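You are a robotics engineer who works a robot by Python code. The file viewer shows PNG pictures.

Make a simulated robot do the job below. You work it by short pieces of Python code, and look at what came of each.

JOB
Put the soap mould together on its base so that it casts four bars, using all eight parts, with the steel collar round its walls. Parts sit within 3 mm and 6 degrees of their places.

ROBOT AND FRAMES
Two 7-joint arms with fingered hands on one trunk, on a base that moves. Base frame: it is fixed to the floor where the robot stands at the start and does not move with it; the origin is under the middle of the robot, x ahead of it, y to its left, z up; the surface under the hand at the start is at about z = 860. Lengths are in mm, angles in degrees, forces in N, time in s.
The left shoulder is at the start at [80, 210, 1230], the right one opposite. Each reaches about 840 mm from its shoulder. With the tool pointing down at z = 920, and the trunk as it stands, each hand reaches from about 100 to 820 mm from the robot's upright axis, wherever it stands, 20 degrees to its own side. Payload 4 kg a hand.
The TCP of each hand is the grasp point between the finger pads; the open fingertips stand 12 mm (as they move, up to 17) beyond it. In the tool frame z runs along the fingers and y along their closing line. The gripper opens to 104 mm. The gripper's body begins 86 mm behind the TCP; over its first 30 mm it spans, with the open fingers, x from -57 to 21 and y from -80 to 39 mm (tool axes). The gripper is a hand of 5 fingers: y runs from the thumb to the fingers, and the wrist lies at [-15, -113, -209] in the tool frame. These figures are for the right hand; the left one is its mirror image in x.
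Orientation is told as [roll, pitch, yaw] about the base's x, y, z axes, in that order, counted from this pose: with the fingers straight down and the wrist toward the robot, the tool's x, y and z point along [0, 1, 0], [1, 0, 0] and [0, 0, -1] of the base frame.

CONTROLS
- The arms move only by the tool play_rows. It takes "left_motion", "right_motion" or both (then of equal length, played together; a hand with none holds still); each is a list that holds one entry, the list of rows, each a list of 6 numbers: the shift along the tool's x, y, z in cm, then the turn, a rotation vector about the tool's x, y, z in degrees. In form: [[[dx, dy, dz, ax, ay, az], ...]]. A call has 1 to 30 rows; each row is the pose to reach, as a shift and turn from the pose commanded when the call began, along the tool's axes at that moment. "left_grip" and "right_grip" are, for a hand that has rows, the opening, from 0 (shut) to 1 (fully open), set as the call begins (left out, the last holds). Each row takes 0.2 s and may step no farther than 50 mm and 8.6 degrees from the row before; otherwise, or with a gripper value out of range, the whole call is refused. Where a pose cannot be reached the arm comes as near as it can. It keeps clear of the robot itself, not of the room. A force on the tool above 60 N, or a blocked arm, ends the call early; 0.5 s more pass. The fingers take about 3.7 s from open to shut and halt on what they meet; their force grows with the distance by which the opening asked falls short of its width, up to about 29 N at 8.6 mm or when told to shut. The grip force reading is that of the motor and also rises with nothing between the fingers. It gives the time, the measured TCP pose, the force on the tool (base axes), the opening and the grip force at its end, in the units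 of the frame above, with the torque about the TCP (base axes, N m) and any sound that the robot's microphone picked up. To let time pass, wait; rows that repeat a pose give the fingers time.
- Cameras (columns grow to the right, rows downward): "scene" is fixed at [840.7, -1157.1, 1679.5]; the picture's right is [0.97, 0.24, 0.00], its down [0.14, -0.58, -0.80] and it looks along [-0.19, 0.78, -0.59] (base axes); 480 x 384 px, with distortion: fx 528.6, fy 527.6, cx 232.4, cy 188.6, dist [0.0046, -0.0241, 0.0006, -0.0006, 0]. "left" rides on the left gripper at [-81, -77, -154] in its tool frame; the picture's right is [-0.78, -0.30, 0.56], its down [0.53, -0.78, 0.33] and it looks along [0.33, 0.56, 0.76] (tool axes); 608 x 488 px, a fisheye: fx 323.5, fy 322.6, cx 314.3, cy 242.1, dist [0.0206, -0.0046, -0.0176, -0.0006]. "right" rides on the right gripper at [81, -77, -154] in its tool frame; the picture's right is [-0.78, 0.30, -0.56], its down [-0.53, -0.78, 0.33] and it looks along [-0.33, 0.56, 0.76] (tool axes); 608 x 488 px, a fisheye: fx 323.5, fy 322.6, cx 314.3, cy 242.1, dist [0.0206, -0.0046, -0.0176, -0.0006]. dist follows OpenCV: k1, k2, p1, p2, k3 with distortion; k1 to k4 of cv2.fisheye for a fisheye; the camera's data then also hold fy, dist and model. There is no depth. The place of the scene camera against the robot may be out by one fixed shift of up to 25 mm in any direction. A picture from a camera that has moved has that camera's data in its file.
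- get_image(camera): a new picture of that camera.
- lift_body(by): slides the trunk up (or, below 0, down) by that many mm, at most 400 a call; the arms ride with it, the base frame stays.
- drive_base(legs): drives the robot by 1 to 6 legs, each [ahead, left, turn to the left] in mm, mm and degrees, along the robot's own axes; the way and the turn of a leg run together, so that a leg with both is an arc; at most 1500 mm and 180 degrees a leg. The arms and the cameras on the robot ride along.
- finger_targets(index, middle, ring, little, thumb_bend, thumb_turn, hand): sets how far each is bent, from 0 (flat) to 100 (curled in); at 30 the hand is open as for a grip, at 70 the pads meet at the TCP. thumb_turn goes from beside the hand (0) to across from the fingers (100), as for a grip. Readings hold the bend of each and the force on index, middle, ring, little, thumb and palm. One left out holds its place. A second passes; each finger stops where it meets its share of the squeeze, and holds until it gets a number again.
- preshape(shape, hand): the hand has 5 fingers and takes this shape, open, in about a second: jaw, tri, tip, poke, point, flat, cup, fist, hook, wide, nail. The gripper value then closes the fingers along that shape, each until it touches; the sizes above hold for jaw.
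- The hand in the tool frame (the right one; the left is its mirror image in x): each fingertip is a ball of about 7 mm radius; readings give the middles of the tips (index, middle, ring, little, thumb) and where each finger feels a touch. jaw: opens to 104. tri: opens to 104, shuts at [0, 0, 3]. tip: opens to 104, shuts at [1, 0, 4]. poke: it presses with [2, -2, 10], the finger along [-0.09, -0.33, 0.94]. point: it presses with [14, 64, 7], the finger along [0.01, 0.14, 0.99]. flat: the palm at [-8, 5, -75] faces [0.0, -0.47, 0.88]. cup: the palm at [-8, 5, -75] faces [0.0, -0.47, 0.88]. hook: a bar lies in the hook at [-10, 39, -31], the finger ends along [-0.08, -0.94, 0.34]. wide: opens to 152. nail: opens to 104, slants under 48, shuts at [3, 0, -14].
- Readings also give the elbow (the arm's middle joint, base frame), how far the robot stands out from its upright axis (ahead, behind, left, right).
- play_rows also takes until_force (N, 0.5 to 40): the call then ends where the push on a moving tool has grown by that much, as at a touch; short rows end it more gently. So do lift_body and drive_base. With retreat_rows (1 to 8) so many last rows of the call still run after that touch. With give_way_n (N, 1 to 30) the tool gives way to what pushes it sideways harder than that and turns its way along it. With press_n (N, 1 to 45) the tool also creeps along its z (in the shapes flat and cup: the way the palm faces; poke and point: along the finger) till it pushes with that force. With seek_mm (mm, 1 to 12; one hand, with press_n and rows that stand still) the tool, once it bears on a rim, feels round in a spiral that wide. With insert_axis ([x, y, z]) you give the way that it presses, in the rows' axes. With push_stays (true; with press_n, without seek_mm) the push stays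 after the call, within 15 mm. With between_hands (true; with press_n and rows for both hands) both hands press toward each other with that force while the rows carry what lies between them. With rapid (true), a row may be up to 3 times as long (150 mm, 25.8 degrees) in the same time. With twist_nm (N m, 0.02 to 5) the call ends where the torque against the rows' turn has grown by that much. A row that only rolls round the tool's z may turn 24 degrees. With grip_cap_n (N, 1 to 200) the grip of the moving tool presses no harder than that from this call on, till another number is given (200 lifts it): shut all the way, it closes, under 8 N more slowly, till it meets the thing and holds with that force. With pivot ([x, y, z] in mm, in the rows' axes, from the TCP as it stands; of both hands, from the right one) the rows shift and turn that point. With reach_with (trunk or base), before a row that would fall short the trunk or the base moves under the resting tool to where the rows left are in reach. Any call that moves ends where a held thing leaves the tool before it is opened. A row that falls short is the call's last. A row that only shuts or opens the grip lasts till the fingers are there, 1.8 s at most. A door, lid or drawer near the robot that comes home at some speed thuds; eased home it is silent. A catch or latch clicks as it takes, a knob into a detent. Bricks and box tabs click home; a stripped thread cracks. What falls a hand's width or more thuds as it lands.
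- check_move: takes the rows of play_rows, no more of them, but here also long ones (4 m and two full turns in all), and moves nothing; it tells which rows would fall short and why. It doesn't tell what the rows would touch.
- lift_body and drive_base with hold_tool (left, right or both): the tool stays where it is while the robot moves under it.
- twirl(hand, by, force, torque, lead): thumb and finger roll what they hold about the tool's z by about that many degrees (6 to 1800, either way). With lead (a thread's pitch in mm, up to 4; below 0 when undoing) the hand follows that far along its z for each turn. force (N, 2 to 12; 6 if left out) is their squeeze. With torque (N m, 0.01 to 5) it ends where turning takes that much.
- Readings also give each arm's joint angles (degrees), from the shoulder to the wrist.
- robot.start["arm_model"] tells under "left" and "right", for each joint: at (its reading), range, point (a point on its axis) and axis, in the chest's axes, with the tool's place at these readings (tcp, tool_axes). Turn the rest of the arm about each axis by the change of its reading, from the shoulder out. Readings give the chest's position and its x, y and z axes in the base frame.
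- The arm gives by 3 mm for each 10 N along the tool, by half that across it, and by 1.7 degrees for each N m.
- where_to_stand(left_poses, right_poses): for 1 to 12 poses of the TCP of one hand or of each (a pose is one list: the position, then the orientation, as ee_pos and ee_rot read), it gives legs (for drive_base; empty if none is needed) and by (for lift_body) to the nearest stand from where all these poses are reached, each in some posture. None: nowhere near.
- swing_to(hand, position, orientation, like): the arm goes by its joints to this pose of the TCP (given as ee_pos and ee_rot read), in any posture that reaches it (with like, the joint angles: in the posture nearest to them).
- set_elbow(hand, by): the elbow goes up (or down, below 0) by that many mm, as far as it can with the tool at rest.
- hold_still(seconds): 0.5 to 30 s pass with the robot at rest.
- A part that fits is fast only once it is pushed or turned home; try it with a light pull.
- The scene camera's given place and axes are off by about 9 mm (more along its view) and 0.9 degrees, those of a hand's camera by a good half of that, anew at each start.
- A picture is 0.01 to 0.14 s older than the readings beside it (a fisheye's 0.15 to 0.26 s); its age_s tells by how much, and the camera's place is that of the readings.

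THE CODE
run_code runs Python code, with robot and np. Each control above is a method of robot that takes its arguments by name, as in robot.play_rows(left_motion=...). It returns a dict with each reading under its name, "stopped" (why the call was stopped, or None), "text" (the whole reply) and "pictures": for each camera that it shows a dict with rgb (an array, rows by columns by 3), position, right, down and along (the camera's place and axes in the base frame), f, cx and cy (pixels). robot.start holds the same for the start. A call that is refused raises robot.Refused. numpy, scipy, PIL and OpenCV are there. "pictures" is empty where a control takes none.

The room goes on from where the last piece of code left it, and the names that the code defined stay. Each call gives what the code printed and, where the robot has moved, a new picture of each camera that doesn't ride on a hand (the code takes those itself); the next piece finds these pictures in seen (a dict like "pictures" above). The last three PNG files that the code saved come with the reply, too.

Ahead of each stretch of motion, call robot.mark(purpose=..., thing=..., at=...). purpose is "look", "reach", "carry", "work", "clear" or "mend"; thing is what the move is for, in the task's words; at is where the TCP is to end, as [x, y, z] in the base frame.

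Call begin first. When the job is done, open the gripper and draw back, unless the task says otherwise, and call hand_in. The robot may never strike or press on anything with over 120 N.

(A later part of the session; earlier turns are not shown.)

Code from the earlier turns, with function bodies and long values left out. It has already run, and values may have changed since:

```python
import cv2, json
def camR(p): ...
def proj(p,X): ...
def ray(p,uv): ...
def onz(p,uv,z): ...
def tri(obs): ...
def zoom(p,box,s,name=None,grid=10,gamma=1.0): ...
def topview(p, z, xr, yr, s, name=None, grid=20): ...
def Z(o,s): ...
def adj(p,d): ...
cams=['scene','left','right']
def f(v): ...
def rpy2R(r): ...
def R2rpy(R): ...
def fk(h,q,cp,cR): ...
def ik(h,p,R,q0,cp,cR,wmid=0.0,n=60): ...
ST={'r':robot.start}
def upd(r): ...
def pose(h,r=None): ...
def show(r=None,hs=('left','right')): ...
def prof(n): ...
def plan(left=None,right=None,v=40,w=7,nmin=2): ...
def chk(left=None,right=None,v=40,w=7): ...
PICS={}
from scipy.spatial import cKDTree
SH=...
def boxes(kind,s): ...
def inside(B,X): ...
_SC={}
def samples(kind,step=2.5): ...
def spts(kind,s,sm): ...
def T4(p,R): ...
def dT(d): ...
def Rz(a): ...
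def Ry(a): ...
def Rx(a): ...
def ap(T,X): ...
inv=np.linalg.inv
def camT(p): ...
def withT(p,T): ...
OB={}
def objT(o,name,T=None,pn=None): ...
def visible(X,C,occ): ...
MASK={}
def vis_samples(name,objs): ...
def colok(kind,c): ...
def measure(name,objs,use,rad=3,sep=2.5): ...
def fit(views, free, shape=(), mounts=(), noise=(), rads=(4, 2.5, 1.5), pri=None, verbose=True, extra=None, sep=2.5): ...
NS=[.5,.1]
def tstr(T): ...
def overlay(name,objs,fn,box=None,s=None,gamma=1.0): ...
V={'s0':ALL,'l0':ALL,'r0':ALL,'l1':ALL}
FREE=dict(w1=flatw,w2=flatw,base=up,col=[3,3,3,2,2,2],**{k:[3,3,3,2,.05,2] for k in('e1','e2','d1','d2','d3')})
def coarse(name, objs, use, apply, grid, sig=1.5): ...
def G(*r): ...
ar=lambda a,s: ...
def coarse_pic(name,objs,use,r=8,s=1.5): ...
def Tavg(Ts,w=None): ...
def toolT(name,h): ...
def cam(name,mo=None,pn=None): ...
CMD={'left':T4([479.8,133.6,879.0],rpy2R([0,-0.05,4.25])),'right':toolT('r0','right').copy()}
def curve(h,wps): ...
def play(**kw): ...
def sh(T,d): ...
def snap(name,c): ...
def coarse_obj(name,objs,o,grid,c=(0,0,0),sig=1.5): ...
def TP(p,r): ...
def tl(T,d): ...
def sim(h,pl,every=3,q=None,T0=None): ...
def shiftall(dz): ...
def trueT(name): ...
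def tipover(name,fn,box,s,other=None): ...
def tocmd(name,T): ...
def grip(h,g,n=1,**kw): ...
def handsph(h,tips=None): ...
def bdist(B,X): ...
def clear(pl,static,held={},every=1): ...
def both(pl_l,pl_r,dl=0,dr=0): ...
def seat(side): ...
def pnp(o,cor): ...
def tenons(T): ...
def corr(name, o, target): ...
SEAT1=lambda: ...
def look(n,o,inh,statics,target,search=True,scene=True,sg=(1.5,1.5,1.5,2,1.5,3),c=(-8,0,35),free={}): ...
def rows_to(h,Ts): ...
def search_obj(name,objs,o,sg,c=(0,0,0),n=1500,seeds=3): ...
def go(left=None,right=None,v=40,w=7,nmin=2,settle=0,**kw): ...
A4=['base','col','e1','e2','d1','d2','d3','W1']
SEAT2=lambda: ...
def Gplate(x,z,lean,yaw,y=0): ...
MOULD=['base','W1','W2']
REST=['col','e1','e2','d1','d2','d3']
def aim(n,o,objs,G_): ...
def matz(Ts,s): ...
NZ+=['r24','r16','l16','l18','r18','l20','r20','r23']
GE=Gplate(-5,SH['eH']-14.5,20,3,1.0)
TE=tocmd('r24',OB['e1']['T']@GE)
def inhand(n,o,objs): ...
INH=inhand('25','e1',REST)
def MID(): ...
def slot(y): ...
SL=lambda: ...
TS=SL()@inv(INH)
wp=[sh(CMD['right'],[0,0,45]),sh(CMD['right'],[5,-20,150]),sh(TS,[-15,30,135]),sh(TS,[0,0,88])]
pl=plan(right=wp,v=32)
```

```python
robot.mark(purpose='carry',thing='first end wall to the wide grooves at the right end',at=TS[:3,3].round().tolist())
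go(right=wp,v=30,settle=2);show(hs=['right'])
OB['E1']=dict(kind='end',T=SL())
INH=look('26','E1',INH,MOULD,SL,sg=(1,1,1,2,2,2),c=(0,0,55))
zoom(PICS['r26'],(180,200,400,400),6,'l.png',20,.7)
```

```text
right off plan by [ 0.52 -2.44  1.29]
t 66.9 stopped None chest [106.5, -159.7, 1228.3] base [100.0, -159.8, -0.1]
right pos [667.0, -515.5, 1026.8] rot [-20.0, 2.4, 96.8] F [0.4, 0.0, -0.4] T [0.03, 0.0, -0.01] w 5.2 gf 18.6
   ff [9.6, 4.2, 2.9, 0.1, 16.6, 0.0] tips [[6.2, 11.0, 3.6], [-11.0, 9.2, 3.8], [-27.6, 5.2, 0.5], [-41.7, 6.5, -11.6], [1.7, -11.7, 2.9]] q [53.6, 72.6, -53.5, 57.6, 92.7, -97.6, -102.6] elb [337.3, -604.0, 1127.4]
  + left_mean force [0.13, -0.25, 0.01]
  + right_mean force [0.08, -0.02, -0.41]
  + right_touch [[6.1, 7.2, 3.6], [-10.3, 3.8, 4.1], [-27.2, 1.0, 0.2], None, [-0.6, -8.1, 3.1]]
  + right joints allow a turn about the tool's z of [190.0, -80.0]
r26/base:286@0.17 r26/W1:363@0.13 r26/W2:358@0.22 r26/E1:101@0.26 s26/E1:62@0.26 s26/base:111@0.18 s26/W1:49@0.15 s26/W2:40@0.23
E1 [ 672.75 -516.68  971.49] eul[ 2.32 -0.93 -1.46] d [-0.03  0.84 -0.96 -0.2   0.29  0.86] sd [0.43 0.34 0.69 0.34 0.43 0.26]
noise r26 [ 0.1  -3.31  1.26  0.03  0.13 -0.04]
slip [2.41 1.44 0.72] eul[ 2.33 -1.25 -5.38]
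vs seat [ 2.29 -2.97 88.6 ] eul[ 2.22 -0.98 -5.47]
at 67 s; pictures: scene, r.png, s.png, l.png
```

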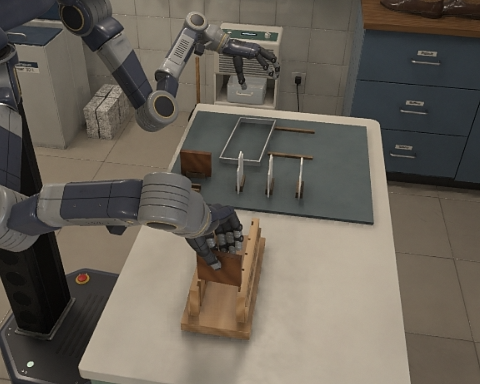

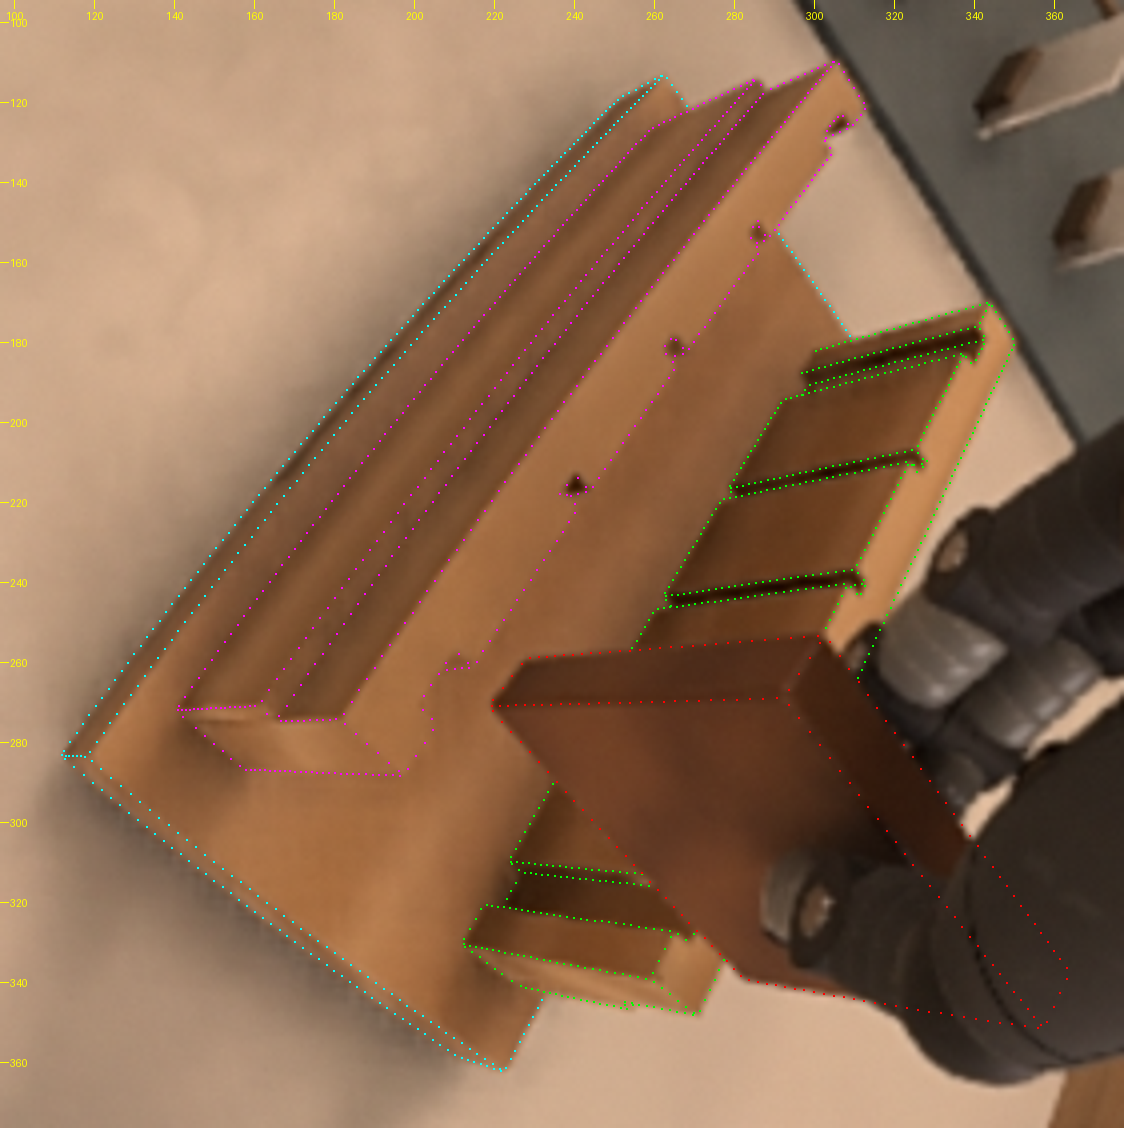

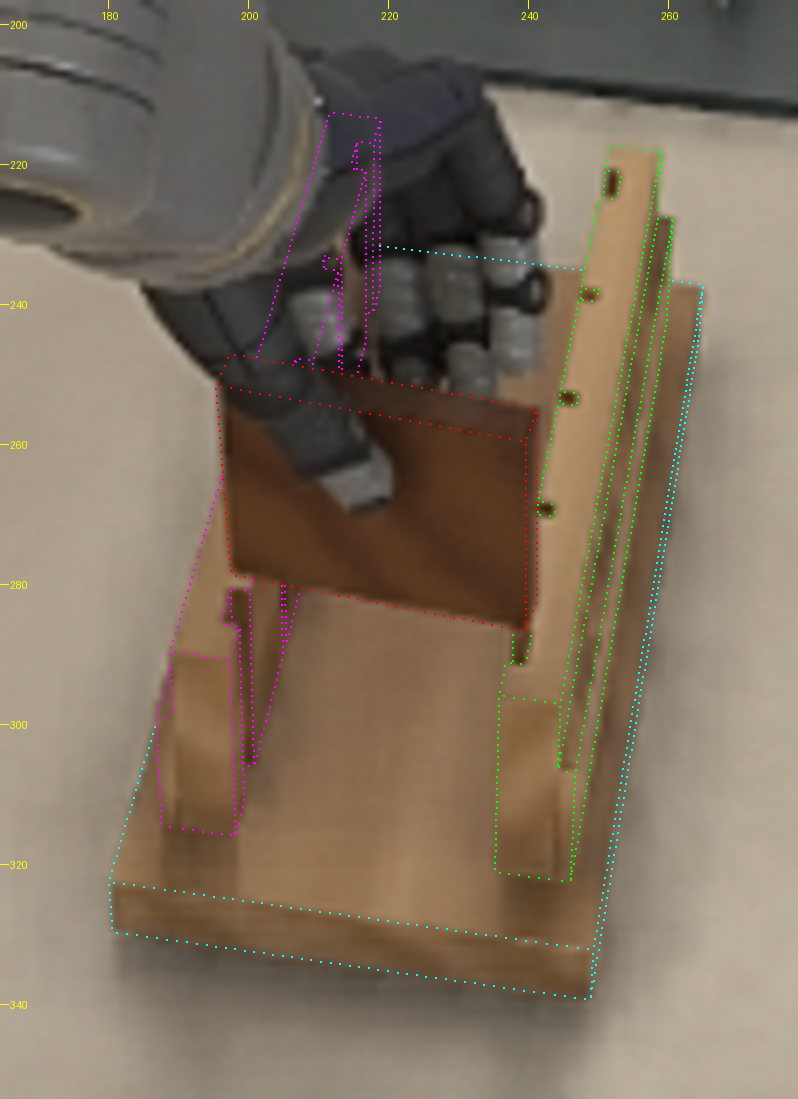

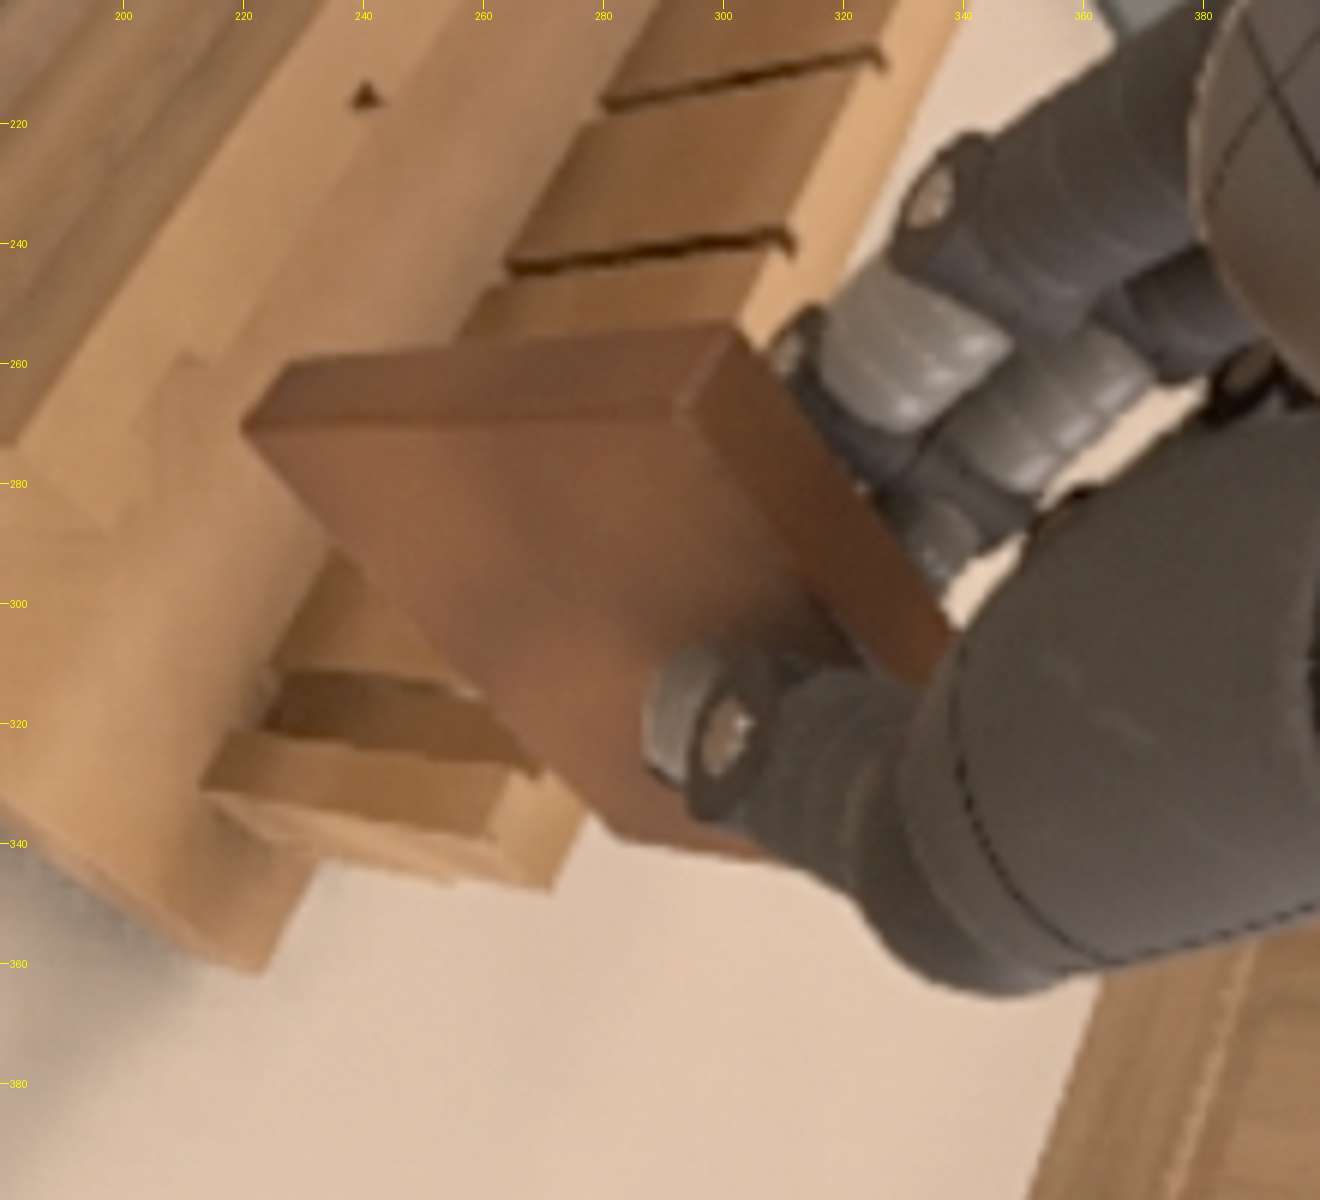

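```python
poly=np.array([(645,700),(670,650),(730,645),(790,665),(870,670),(925,685),(960,615),(1060,510),(1200,435),(1190,150),(1300,-80),(1500,-80),(2600,600),(2600,1800),(1700,1800),(1320,905),(1130,935),(1060,985),(980,992),(900,965),(850,900),(790,860),(740,822),(690,812),(645,765)])/6+[180,200]
HM=np.zeros((488,608),np.uint8);cv2.fillPoly(HM,[np.round(poly-.5).astype(np.int32)],1);HM=cv2.dilate(HM,np.ones((7,7),np.uint8))>0
_SC.pop('end');_SC.pop('div');samples('end',1.2);samples('div',1.2)
import inspect
GTH=[14]
def measure(name,objs,use,rad=3,sep=2.5):
    p,res=vis_samples(name,objs);img=p['rgb'].astype(np.float32)
    U=np.vstack([np.vstack([r[1]+r[2]*r[3][:,None]*k for k in(-.8,0,.8)]) for r in res.values()]);tree=cKDTree(U);M=[]
    for o in use:
        sm,uv,tg,ln=res[o];kind=OB[o]['kind']
        if len(sm)==0:continue
        nr=np.c_[-tg[:,1],tg[:,0]];near=np.full(len(uv),99.)
        for i,nb in enumerate(tree.query_ball_point(uv,2*rad+1)):
            d=U[nb]-uv[i];a=np.abs(d@nr[i]);b=np.abs(d@tg[i]);m=(a>.35)&(b<1.3)
            if m.any():near[i]=a[m].min()
        ts=np.arange(-rad-2,rad+2.01,.25)
        G_=uv[:,None,None,:]+ts[None,:,None,None]*nr[:,None,None,:]+np.array([-1.5,-.5,.5,1.5])[None,None,:,None]*tg[:,None,None,:]
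        Gm=G_.reshape(len(uv),-1,2).astype(np.float32)
        pr=cv2.remap(img,Gm[...,0],Gm[...,1],cv2.INTER_CUBIC).reshape(len(uv),len(ts),4,3).mean(2)
        g=np.zeros(pr.shape[:2]);g[:,3:-3]=np.linalg.norm(pr[:,6:]-pr[:,:-6],axis=2)
        keep=[];off=[];wt=[]
        for i in range(len(uv)):
            if near[i]<sep:continue
            if name in MASK and MASK[name][int(round(uv[i,1])),int(round(uv[i,0]))]:continue
            r_=min(rad,near[i]/2);gi=g[i]
            pk=np.where((gi[1:-1]>gi[:-2])&(gi[1:-1]>=gi[2:])&(np.abs(ts[1:-1])<=r_))[0]+1
            if len(pk)==0:continue
            j=pk[np.argmax(gi[pk])]
            if gi[j]<(8 if kind in('end','div') else 14):continue
            if not(colok(kind,pr[i,max(j-6,0)]) or colok(kind,pr[i,min(j+6,len(ts)-1)])):continue
            dd=.5*(gi[j-1]-gi[j+1])/(gi[j-1]-2*gi[j]+gi[j+1]-1e-9)
            keep.append(i);off.append(ts[j]+.25*dd);wt.append(min(1,gi[j]/40)*np.sqrt(min(1,ln[i]*2.5/3)))
        if keep:M.append(dict(pic=name,o=o,sm=sm[keep],uv=uv[keep]+nr[keep]*np.array(off)[:,None],nr=nr[keep],w=np.array(wt)))
    return M
def colok(kind,c):
    s=c.sum(-1)+1;wd=(c[...,0]-c[...,2])/s
    if kind in('wall','base'):return (wd>0.15)&(s>120)
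    if kind=='end':return (wd>0.15)
    if kind=='div':return (s>200)&(wd<0.17)
    return s>300
MASK['r26']=HM
fit({'r26':MOULD+['E1'],'s26':MOULD+['E1'],'r23':MOULD,'s23':MOULD,'r16':['base','W1']},{'E1':[5]*6,'W1':[.3,.3,.2,.05,.1,.2],'W2':[.3,.3,.2,.05,.1,.2]},shape=['eW','eT','eH'],pri=dict(eW=.4,eH=.3),noise=['r26','r23','r16'],rads=(2.5,2,1.5))
print('vs seat',tstr(inv(SL())@OB['E1']['T']))
for w_,s_ in(('W1',SEAT1),('W2',SEAT2)):print(tstr(inv(s_())@OB[w_]['T']))
overlay('r26',MOULD+['E1'],'r.png',(180,220,380,370),6,.7)
```

```text
r26/base:287@0.14 r26/W1:357@0.11 r26/W2:357@0.15 r26/E1:229@0.30 s26/base:111@0.19 s26/W1:46@0.14 s26/W2:39@0.22 s26/E1:141@0.21 r23/base:179@0.19 r23/W1:318@0.14 r23/W2:277@0.10 s23/base:116@0.19 s23/W1:72@0.11 s23/W2:73@0.10 r16/base:175@0.13 r16/W1:397@0.12
E1 [ 672.57 -516.75  971.8 ] eul[ 1.87 -0.85 -1.41] d [-0.18 -0.06  0.32 -0.45  0.08  0.05] sd [0.38 0.34 0.54 0.32 0.27 0.22]
W1 [ 699.02 -419.28  882.7 ] eul[   0.03    0.15 -176.01] d [ 0.04 -0.07  0.02  0.    0.01  0.02] sd [0.09 0.1  0.12 0.04 0.07 0.05]
W2 [ 628.26 -424.2   883.03] eul[-0.04  0.25  4.01] d [-0.14  0.14  0.04 -0.    0.01 -0.03] sd [0.11 0.13 0.15 0.05 0.08 0.05]
{'eW': (78.38, 0.37), 'eT': (11.36, 0.26), 'eH': (69.89, 0.29)}
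noise r26 [ 0.22 -3.22  1.2   0.04  0.09 -0.03]
noise r23 [-0.51  1.08  0.05 -0.03  0.02  0.07]
noise r16 [-0.95  0.82 -0.31 -0.03 -0.05 -0.01]
vs seat [ 2.2  -3.12 88.88] eul[ 1.77 -0.9  -5.37]
[-0.5  -0.42  0.12] eul[0.13 0.2  0.13]
[-0.43  0.27  0.41] eul[-0.15  0.21  0.16]
at 67 s; pictures: r.png
```

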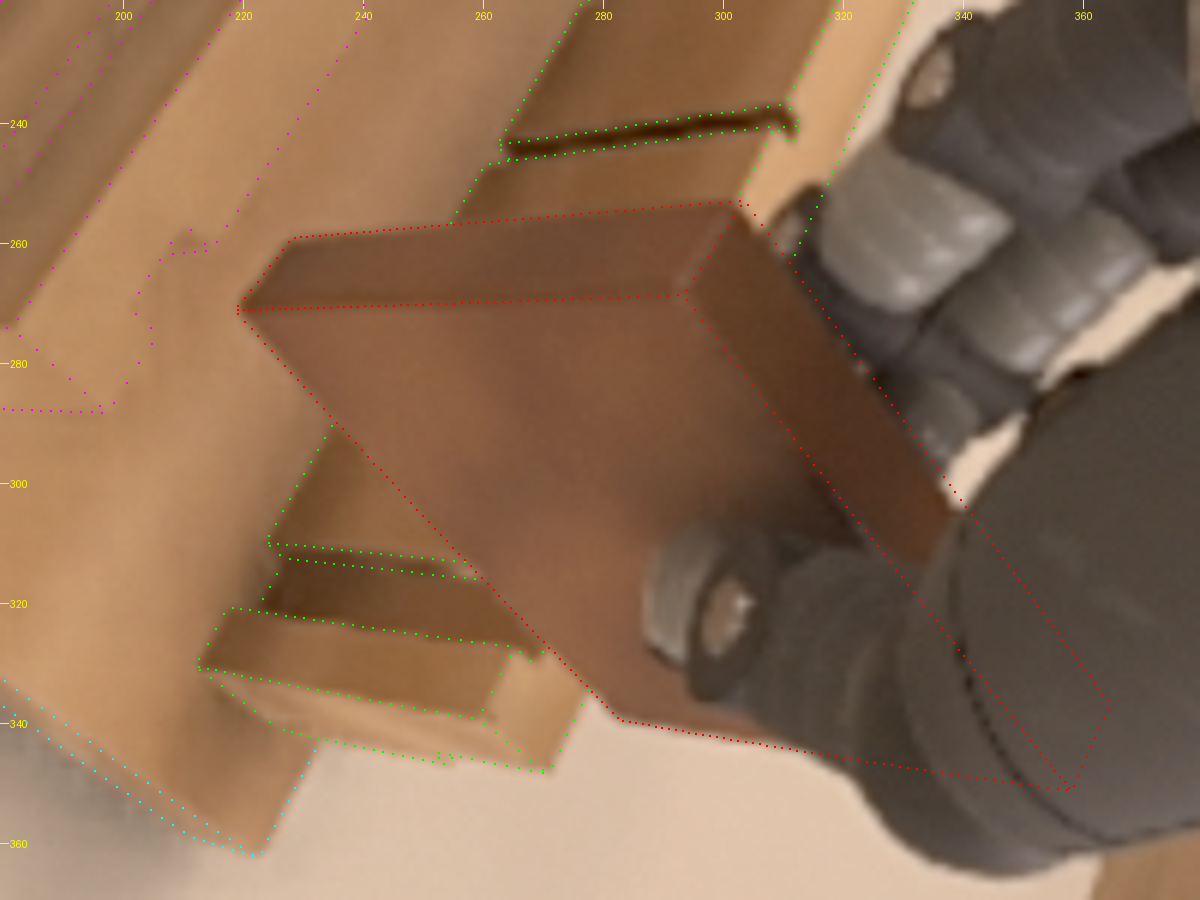

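```python
def look(n,o,inh,statics,target,search=True,scene=True,sg=(1.5,1.5,1.5,2,1.5,3),c=(-8,0,35),free={},mask=True,box=None,resnap=True):
    rn,sn='r'+n,'s'+n
    if resnap:snap(rn,'right');snap(sn,'scene')
    if mask:MASK[rn]=HM
    OB[o]['T']=toolT(rn,'right')@inh
    coarse_pic(rn,statics+[o],statics,5,1);fit({rn:statics+['-'+o]},{},noise=[rn],rads=(3,2),verbose=False)
    OB[o]['T']=trueT(rn)@inh
    if search:search_obj(rn,statics+[o],o,sg,c,1000)
    v={rn:statics+[o]}
    if scene:v[sn]=[o]+statics
    fit(v,{o:[3]*6,**free},noise=[rn],rads=(3,2,1.5))
    new=inv(trueT(rn))@OB[o]['T'];print('slip',tstr(inv(inh)@new));print('vs seat',tstr(inv(target())@OB[o]['T']))
    overlay(rn,statics+[o],'r.png',box,gamma=.75);overlay(sn,statics+[o],'s.png');return new
INH=inv(trueT('r26'))@OB['E1']['T']
T=corr('r26','E1',tl(SL(),[0,0,73]))
go(right=[T],v=8,w=2.5,settle=2);show(hs=['right'])
INH=look('27','E1',INH,MOULD,SL,search=False,box=(150,200,400,400))
```

```text
right off plan by [-0.1  -0.53  0.76]
t 68.3 stopped None chest [106.6, -159.7, 1228.3] base [100.0, -159.8, -0.1]
right pos [664.9, -509.8, 1010.7] rot [-18.9, 4.0, 102.3] F [0.2, -0.7, -1.2] T [-0.02, 0.01, -0.01] w 5.2 gf 18.1
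   ff [9.4, 4.3, 2.9, 0.0, 16.6, 0.0] tips [[6.2, 11.0, 3.6], [-11.0, 9.2, 3.8], [-26.7, 6.7, -0.1], [-41.7, 6.5, -11.6], [0.2, -12.4, 3.0]] q [51.8, 72.3, -54.8, 55.7, 91.9, -99.2, -107.5] elb [344.5, -597.6, 1126.4]
  + left_mean force [-0.22, -0.11, 0.11]
  + right_mean force [0.12, 0.01, -0.39]
  + right_touch [[5.2, 7.5, 4.4], [-10.3, 3.6, 4.0], [-26.6, 1.3, -0.3], None, [0.0, -7.2, 1.8]]
  + right joints allow a turn about the tool's z of [320.0, -80.0]
r27/base:282@0.11 r27/W1:269@0.12 r27/W2:330@0.17 r27/E1:213@0.23 s27/E1:149@0.17 s27/base:112@0.19 s27/W1:48@0.13 s27/W2:36@0.20
E1 [ 670.29 -510.44  955.23] eul[0.47 0.12 3.68] d [ 0.03  0.15 -0.72  0.21  0.22 -0.22] sd [0.35 0.25 0.48 0.25 0.28 0.18]
noise r27 [-0.04 -0.66  0.96 -0.04 -0.01  0.06]
slip [ 0.03  0.18 -0.69] eul[ 0.2   0.22 -0.22]
vs seat [ 0.37  3.3  72.29] eul[ 0.36  0.08 -0.28]
at 68 s; pictures: scene, r.png, s.png
```

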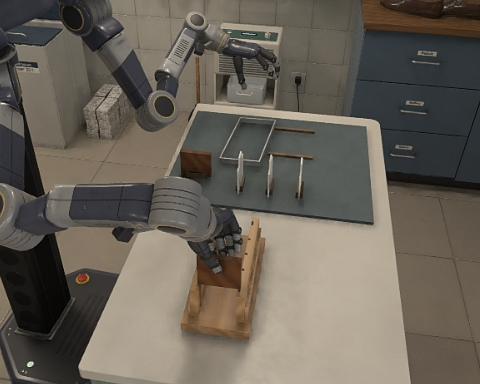

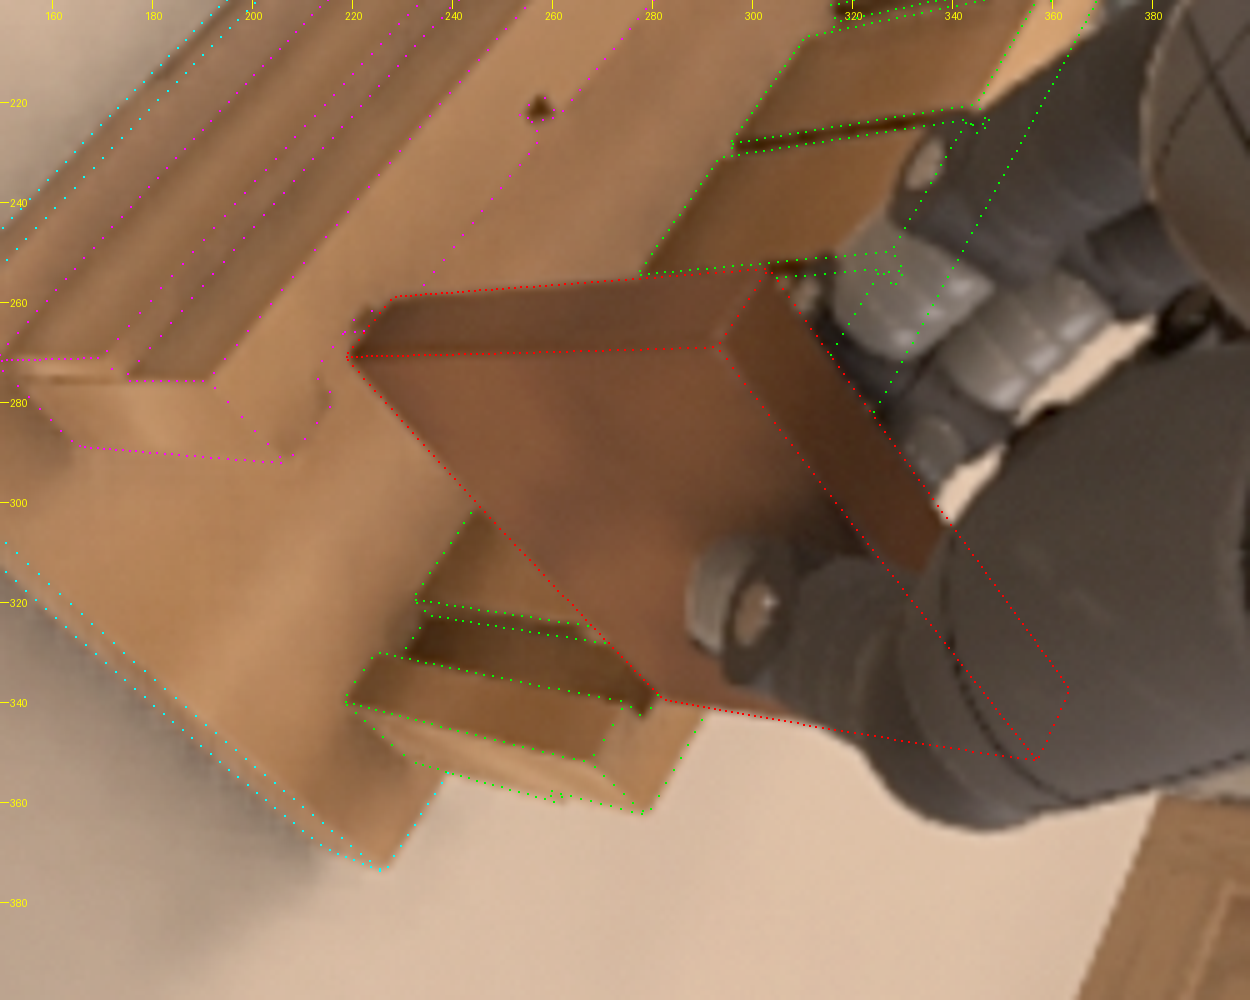

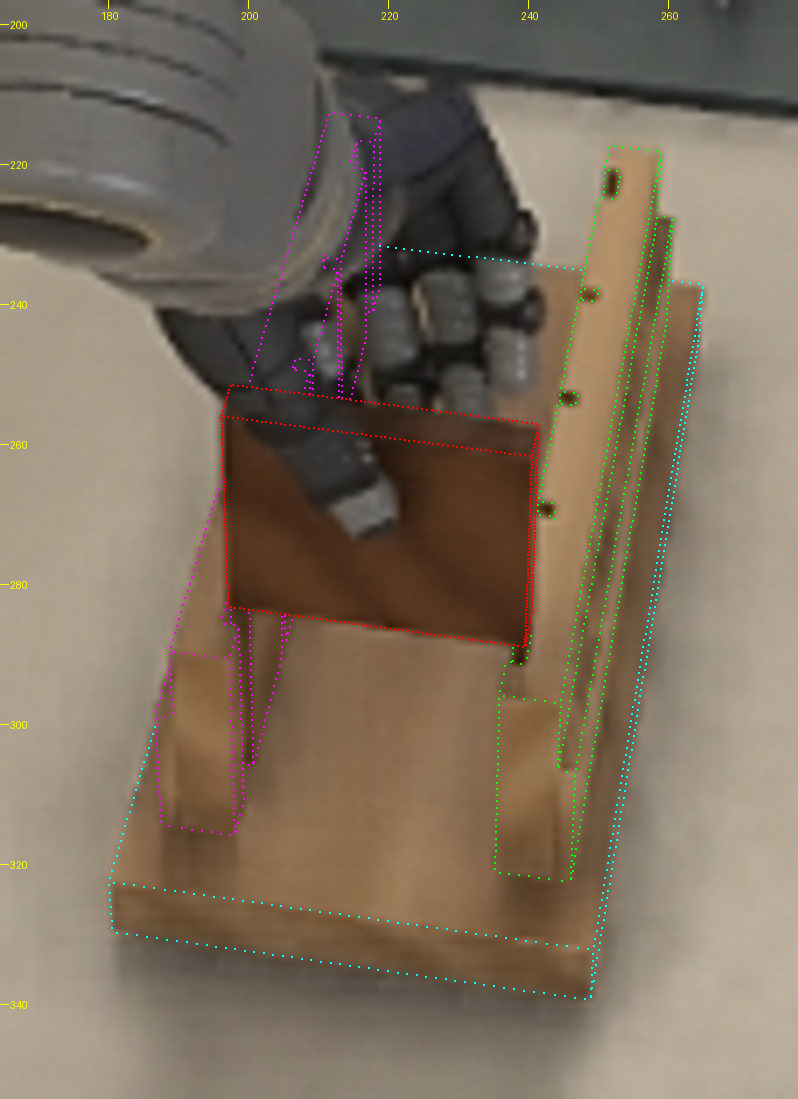

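```python
T=corr('r27','E1',tl(SL(),[0,0.3,72.3]))
play(**rows_to('right',[Tavg([CMD['right'],T]),T,T,T]));show(hs=['right'])
INH=look('28','E1',INH,MOULD,SL,search=False,box=(150,200,400,400))
```

```text
right off plan by [ 0.37 -0.44 -0.65]
t 69.2 stopped None chest [106.6, -159.7, 1228.3] base [100.0, -159.8, -0.1]
right pos [665.1, -512.5, 1009.4] rot [-18.9, 4.5, 102.8] F [0.2, 0.8, -0.1] T [0.0, -0.03, 0.02] w 5.1 gf 17.9
   ff [9.3, 4.4, 3.0, 0.0, 16.6, 0.0] tips [[6.2, 11.0, 3.6], [-11.0, 9.2, 3.8], [-26.3, 6.8, -0.1], [-41.7, 6.5, -11.6], [0.2, -12.4, 3.0]] q [51.8, 72.4, -55.0, 55.4, 91.6, -99.5, -108.3] elb [344.5, -597.6, 1126.4]
  + left_mean force [-0.42, -0.24, -0.27]
  + right_mean force [0.18, -0.35, -0.25]
  + right_touch [[6.3, 5.9, 2.8], [-9.6, 3.9, 4.2], [-26.2, 2.7, 0.7], None, [-0.8, -7.3, 2.2]]
  + right joints allow a turn about the tool's z of [200.0, -80.0]
r28/base:287@0.13 r28/W1:254@0.11 r28/W2:345@0.17 r28/E1:203@0.34 s28/E1:153@0.21 s28/base:113@0.18 s28/W1:48@0.16 s28/W2:33@0.18
E1 [ 669.36 -513.47  953.84] eul[-0.43  0.73  5.39] d [-0.12 -0.04 -0.18 -0.47  0.65  1.24] sd [0.36 0.26 0.48 0.25 0.31 0.2 ]
noise r28 [ 1.24 -0.83  1.08 -0.05  0.04 -0.  ]
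slip [-0.12 -0.02 -0.17] eul[-0.47  0.65  1.24]
vs seat [-0.76  0.34 70.91] eul[-0.54  0.69  1.43]
at 69 s; pictures: scene, r.png, s.png
```

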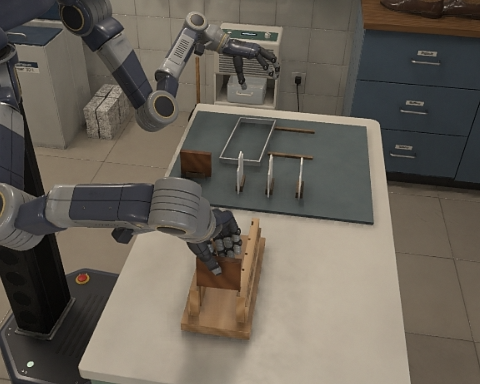

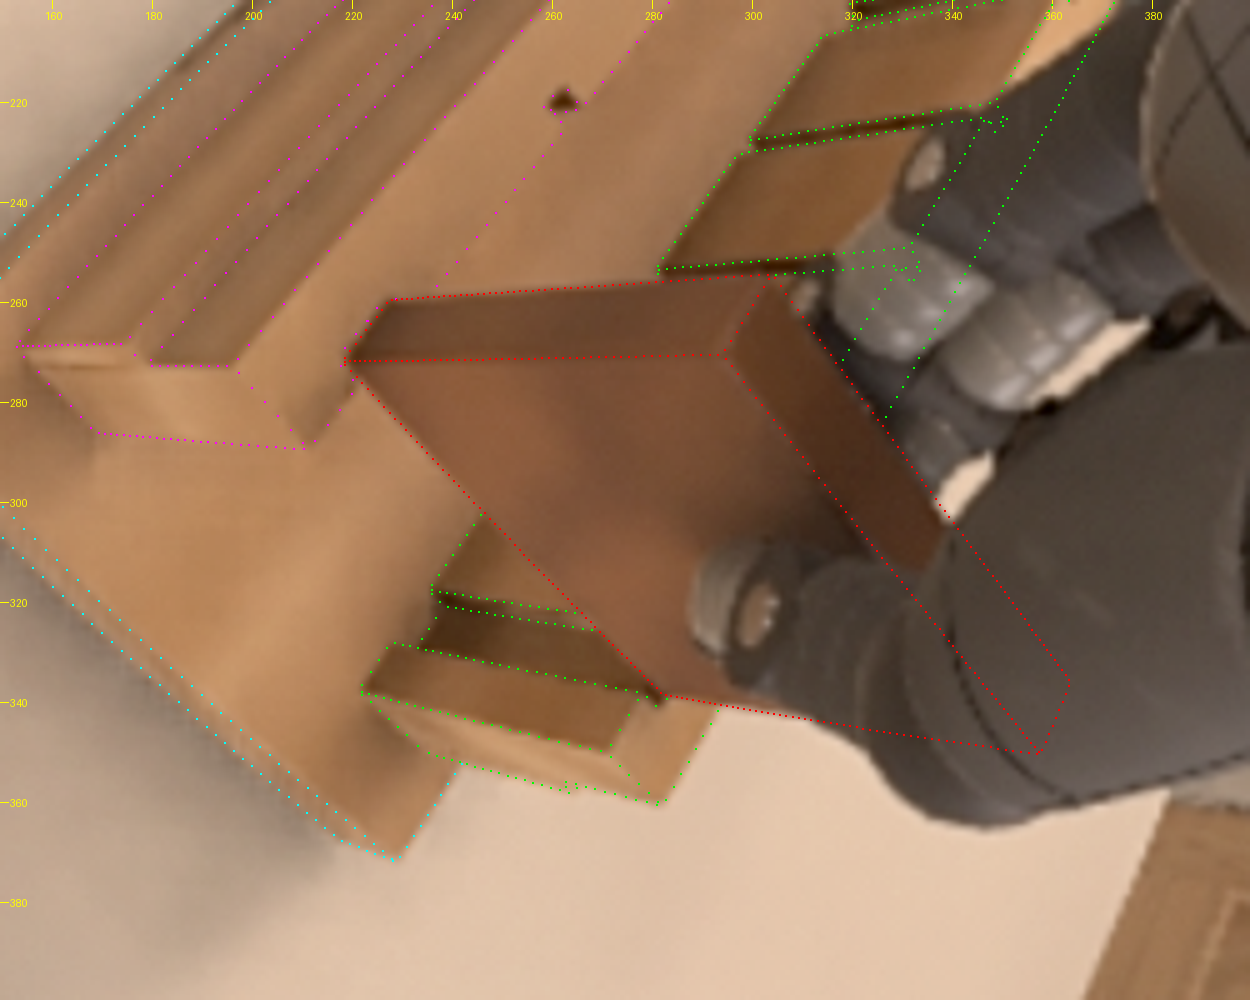

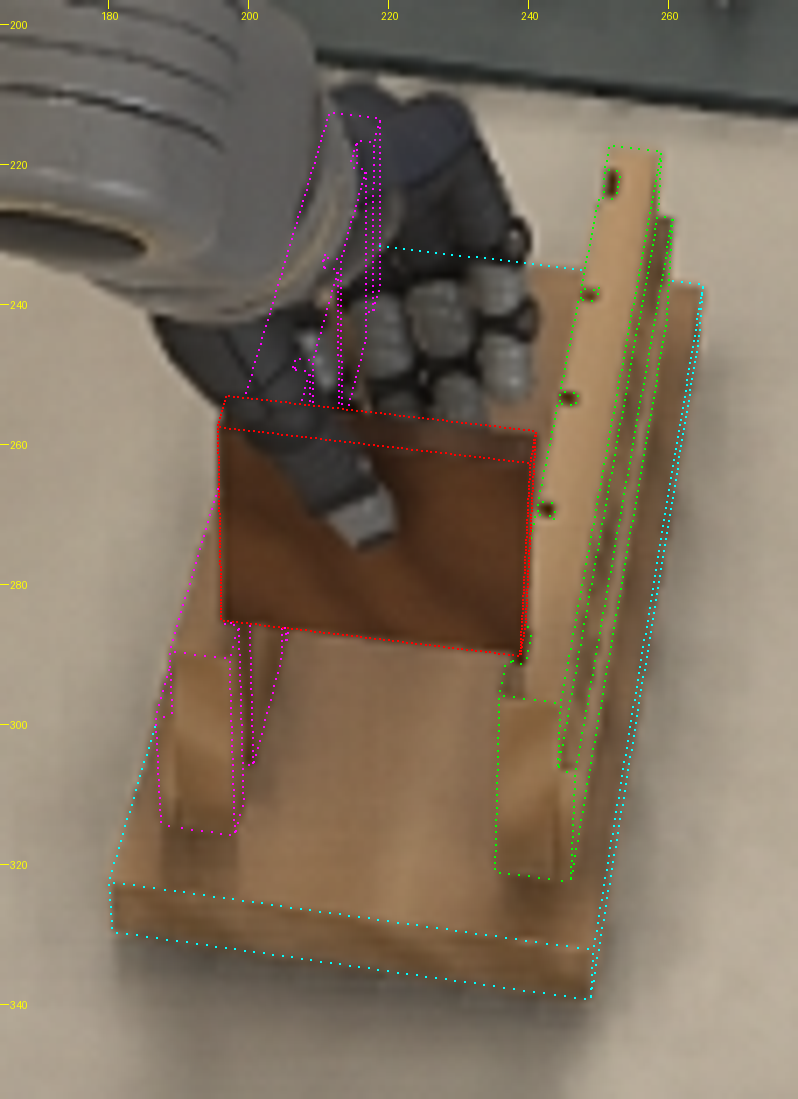

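```python
T=corr('r28','E1',SL()@dT([0,0,0,-.3,.3,.3]))
robot.mark(purpose='work',thing='first end wall down its grooves',at=T[:3,3].round().tolist())
def down(T,zs,f): 
    z=OB['base']['T'][:3,2];return play(**rows_to('right',[sh(T,z*k) for k in zs]),until_force=f)
ZS=[71,69.5,68,66,63,59,54,49,44,39,34,29,24,19,14,9,5,2,-.5,-2.5,-4]
down(T,ZS,5);show(hs=['right'])
INH=look('29','E1',INH,MOULD,SL,search=False,box=(150,150,420,420))
```

```text
right reset; off plan by [-0.46  0.85  3.78]
STOPPED stopped in row 21 (right hand): the force on the tool changed by as much as was asked; the commanded pose now lies on the row's line, as far along as the tool got
t 74.2 stopped stopped in row 21 (right hand): the force on the tool changed by as much as was asked; the commanded pose now lies on the row's line, as far along as the tool got chest [106.3, -159.6, 1228.4] base [100.0, -159.8, -0.1]
right pos [664.8, -511.6, 938.8] rot [-19.3, 4.4, 101.8] F [-0.2, 0.2, 1.2] T [-0.04, 0.01, 0.02] w 5.1 gf 18.1
   ff [9.7, 4.4, 2.8, 0.0, 17.1, 0.0] tips [[4.6, 11.9, 4.9], [-11.0, 9.2, 3.8], [-28.2, 5.9, -0.2], [-41.7, 6.5, -11.6], [0.2, -12.4, 3.0]] q [52.4, 65.3, -57.7, 54.0, 87.9, -93.2, -113.6] elb [332.6, -588.7, 1095.4]
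  + right_touch [[5.6, 5.5, 4.0], [-9.9, 3.7, 4.1], [-26.9, 0.8, -0.6], None, [-1.2, -7.0, 3.2]]
  + right joints allow a turn about the tool's z of [320.0, -80.0]
  + stopped in row 21 (right hand) the force on the tool changed by as much as was asked; the commanded pose now lies on the row's line, as far along as the tool got
r29/base:264@0.13 r29/W1:131@0.13 r29/W2:373@0.12 r29/E1:57@0.19 s29/E1:113@0.18 s29/base:135@0.21 s29/W1:81@0.12 s29/W2:50@0.12
E1 [ 670.78 -513.4   882.52] eul[-0.08  0.23  4.41] d [ 0.06  0.5  -0.39  0.25 -0.14  0.03] sd [2.47 1.02 1.58 0.6  1.42 1.3 ]
noise r29 [ 0.57 -1.84  1.58 -0.02  0.04  0.08]
slip [ 0.06  0.51 -0.41] eul[ 0.25 -0.14  0.03]
vs seat [ 0.71  0.18 -0.41] eul[-0.18  0.19  0.45]
at 74 s; pictures: scene, r.png, s.png
```

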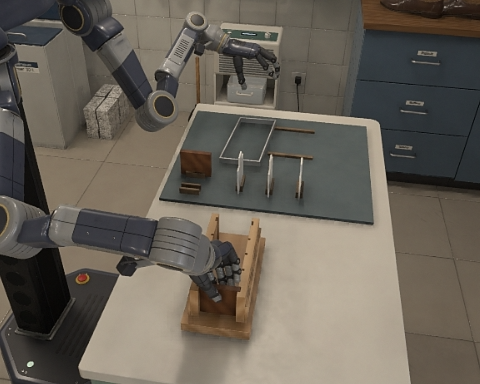

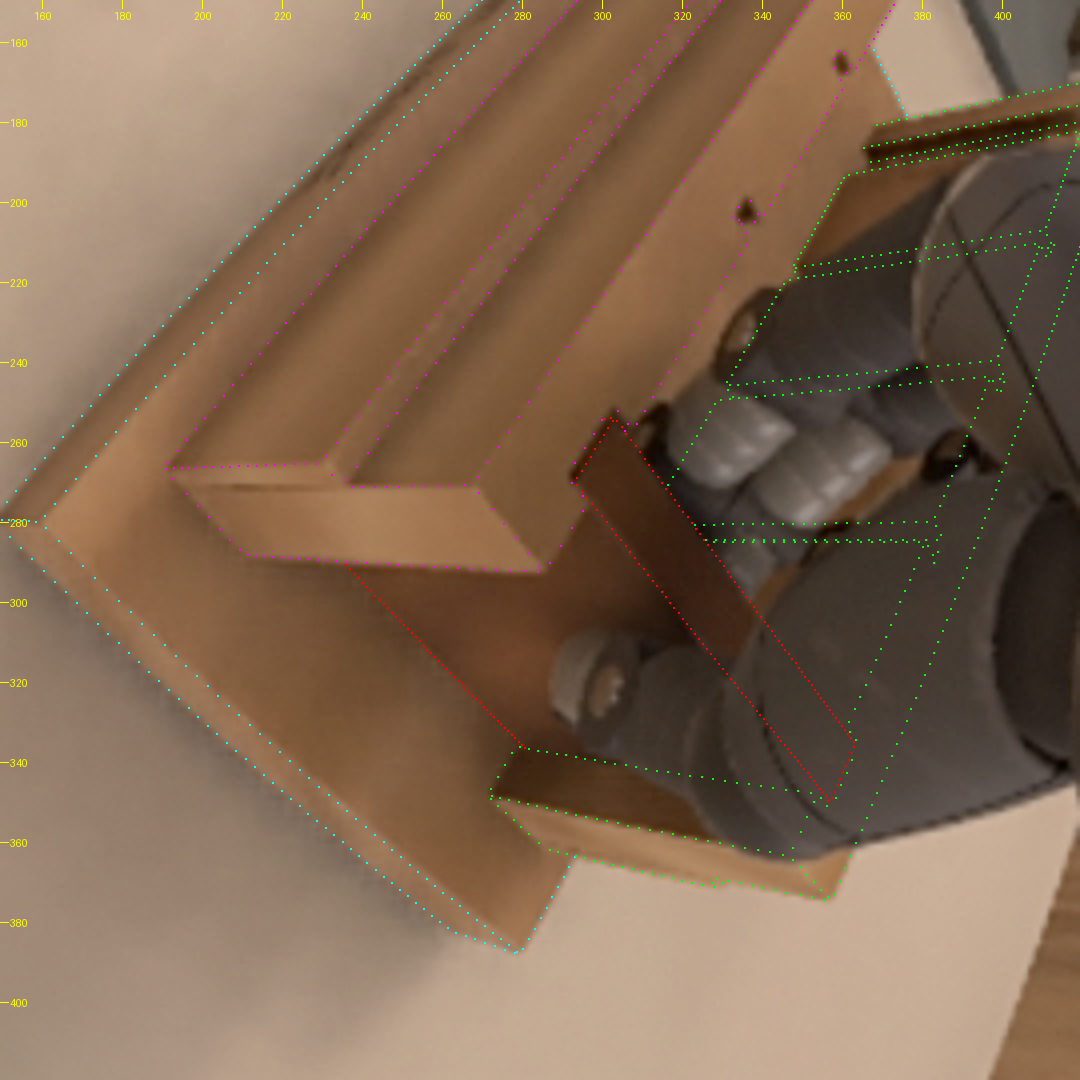

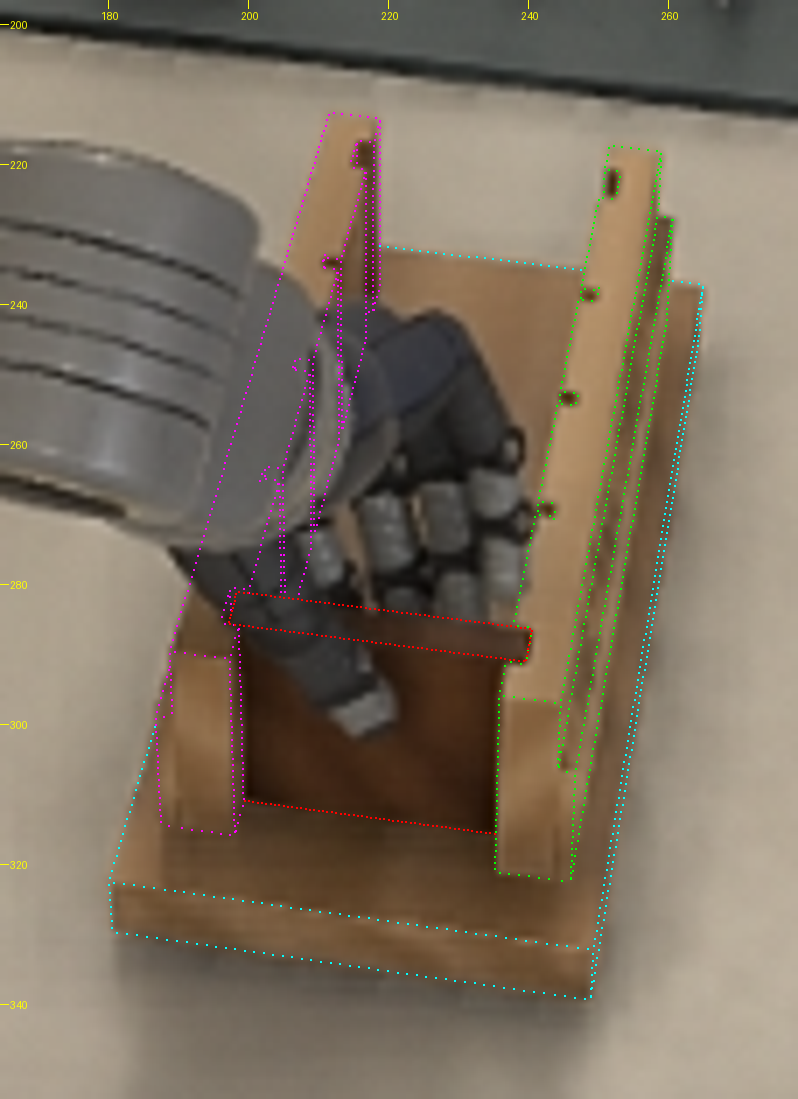

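```python
OB['E1']['T']=SL();MOULD=['base','W1','W2','E1'];REST=['col','e2','d1','d2','d3']
print(tstr(inv(INH)),tstr(inv(GE)@inv(INH)))
GE2=Tavg([GE,inv(INH)],[.25,.75]);GE2[0,3]=-5;GE2[2,3]=55.5
TE=OB['e2']['T']@GE2
robot.mark(purpose='clear',thing='first end wall',at=sh(CMD['right'],[0,0,60])[:3,3].round().tolist())
grip('right',30/104)
wp=[sh(CMD['right'],[0,0,35]),sh(CMD['right'],[-5,15,85]),sh(TE,[20,-45,95]),sh(TE,[0,0,36])]
pl=plan(right=wp,v=34);clear(pl,MOULD+REST,every=2);sim('right',pl,4);print(robot.check_move(**pl)['text'])
print(robot.check_move(**plan(right=wp+[TE],v=34))['text'])
```

```text
[-5.54  0.33 54.91] eul[ -4.24 160.48   7.31] [ 0.72 -0.63  0.31] eul[ 1.5   0.31 -5.31]
right off plan by [ 0.   0.1 -0.3]
0: L[ 600.  250. 1000.] R[ 665. -511.  947.] hands 645 | left-col 86 | right-W2 5
2: L[ 600.  250. 1000.] R[ 661. -502. 1003.] hands 629 | left-col 86 | right-W2 38
4: L[ 600.  250. 1000.] R[ 638. -441. 1018.] hands 563 | left-col 86 | right-W2 50
6: L[ 600.  250. 1000.] R[ 613. -377. 1022.] hands 496 | left-col 86 | right-W2 53
8: L[ 600.  250. 1000.] R[ 589. -314. 1022.] hands 428 | left-col 86 | right-W2 61
10: L[ 600.  250. 1000.] R[ 564. -251. 1020.] hands 361 | left-col 86 | right-W2 78
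12: L[ 600.  250. 1000.] R[ 539. -188. 1013.] hands 296 | left-col 86 | right-d1 87
14: L[ 600.  250. 1000.] R[ 515. -127.  997.] hands 235 | left-col 86 | right-e2 47
16: L[ 600.  250. 1000.] R[496. -82. 968.] hands 196 | left-col 86 | right-e2 15
right 3 tcp [ 650. -472. 1014.] q [  53.   69.  -56.   66.   91.  -97. -100.] e 0.0 elb [ 338. -598. 1112.] wr [ 616. -579. 1224.]
right 7 tcp [ 601. -346. 1022.] q [ 51.  63. -60.  91.  88. -91. -76.] e 0.0 elb [ 337. -582. 1084.] wr [ 566. -454. 1232.]
right 11 tcp [ 552. -220. 1018.] q [ 40.  61. -65. 105.  78. -83. -52.] e 0.0 elb [ 372. -546. 1076.] wr [ 515. -328. 1227.]
right 15 tcp [ 503. -100.  983.] q [ 22.  59. -73. 107.  62. -74. -32.] e 0.0 elb [ 413. -478. 1068.] wr [ 466. -209. 1191.]
right 17 tcp [494. -77. 962.] q [ 18.  57. -76. 105.  57. -72. -30.] e 0.1 elb [ 414. -462. 1059.] wr [ 456. -186. 1170.]
every row is in reach
right fingertips at the last pose, as now bent (base frame): [[488.0, -56.0, 955.0], [504.0, -53.0, 961.0], [518.0, -49.0, 970.0], [526.0, -44.0, 986.0], [501.0, -99.0, 960.0]]
every row is in reach
right fingertips at the last pose, as now bent (base frame): [[488.0, -56.0, 919.0], [504.0, -53.0, 924.0], [518.0, -48.0, 934.0], [526.0, -44.0, 950.0], [501.0, -99.0, 924.0]]
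at 75 s; pictures: scene
```

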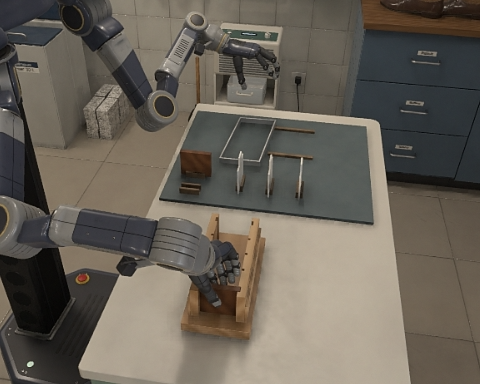

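```python
r=ST['r'];_,_,ps,_=fk('left',r['left_joint angles'],np.array(r['chest position']),np.array(r['chest axes']).T)
def armgap(T,ps,h='right'):
    s_=handsph(h);X=ap(T,s_[:,:3]);A=np.vstack([np.linspace(ps[1],ps[3],15),np.linspace(ps[3],ps[5],15)])
    return (np.linalg.norm(X[:,None]-A[None],axis=2)-s_[:,3:]).min()
print('gap to left arm axis',armgap(TE,ps),armgap(sh(TE,[0,0,40]),ps))
robot.mark(purpose='reach',thing='second end wall of the mould',at=TE[:3,3].round().tolist())
go(right=wp,v=34,settle=1);show(hs=['right'])
TE=aim('30','e2',REST,GE2)
```

```text
gap to left arm axis 85.10678275620008 87.06698478162673
right off plan by [2.8  1.52 0.85]
t 80.0 stopped None chest [105.9, -158.3, 1229.6] base [100.0, -159.8, -0.1]
right pos [496.4, -75.2, 962.9] rot [-19.5, 3.3, 100.1] F [0.2, 1.1, 0.0] T [0.03, 0.0, -0.02] w 29.5 gf 0.0
   ff [0.0, 0.1, 0.0, 0.0, 0.0, 0.1] tips [[6.1, 21.0, 4.3], [-11.1, 22.9, 4.2], [-28.6, 22.4, 0.4], [-42.0, 25.1, -12.2], [-0.4, -23.0, 2.9]] q [17.4, 55.1, -74.4, 105.2, 56.3, -73.0, -30.4] elb [408.4, -461.5, 1054.6]
  + right joints allow a turn about the tool's z of [120.0, -170.0]
(array([-1.,  2.,  3.,  0.,  0.,  0.]), np.float64(8.06961553916876), np.float64(5.442001179974173))
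r30/col:62@0.10 r30/e2:269@0.17 r30/d1:153@0.55 r30/d2:117@0.22 r30/d3:175@0.19
e2 [499.7  -76.12 870.38] eul[0.14 0.02 4.05] d [ 1.15  0.66 -0.17  0.13  0.    0.12] sd [0.41 0.31 0.44 0.26 0.05 0.18]
noise r30 [-0.09  1.54  0.95  0.04  0.03  0.01]
target [493.54 -78.52 926.52] [-19.73   3.35 100.23]
at 80 s; pictures: scene, r.png
```

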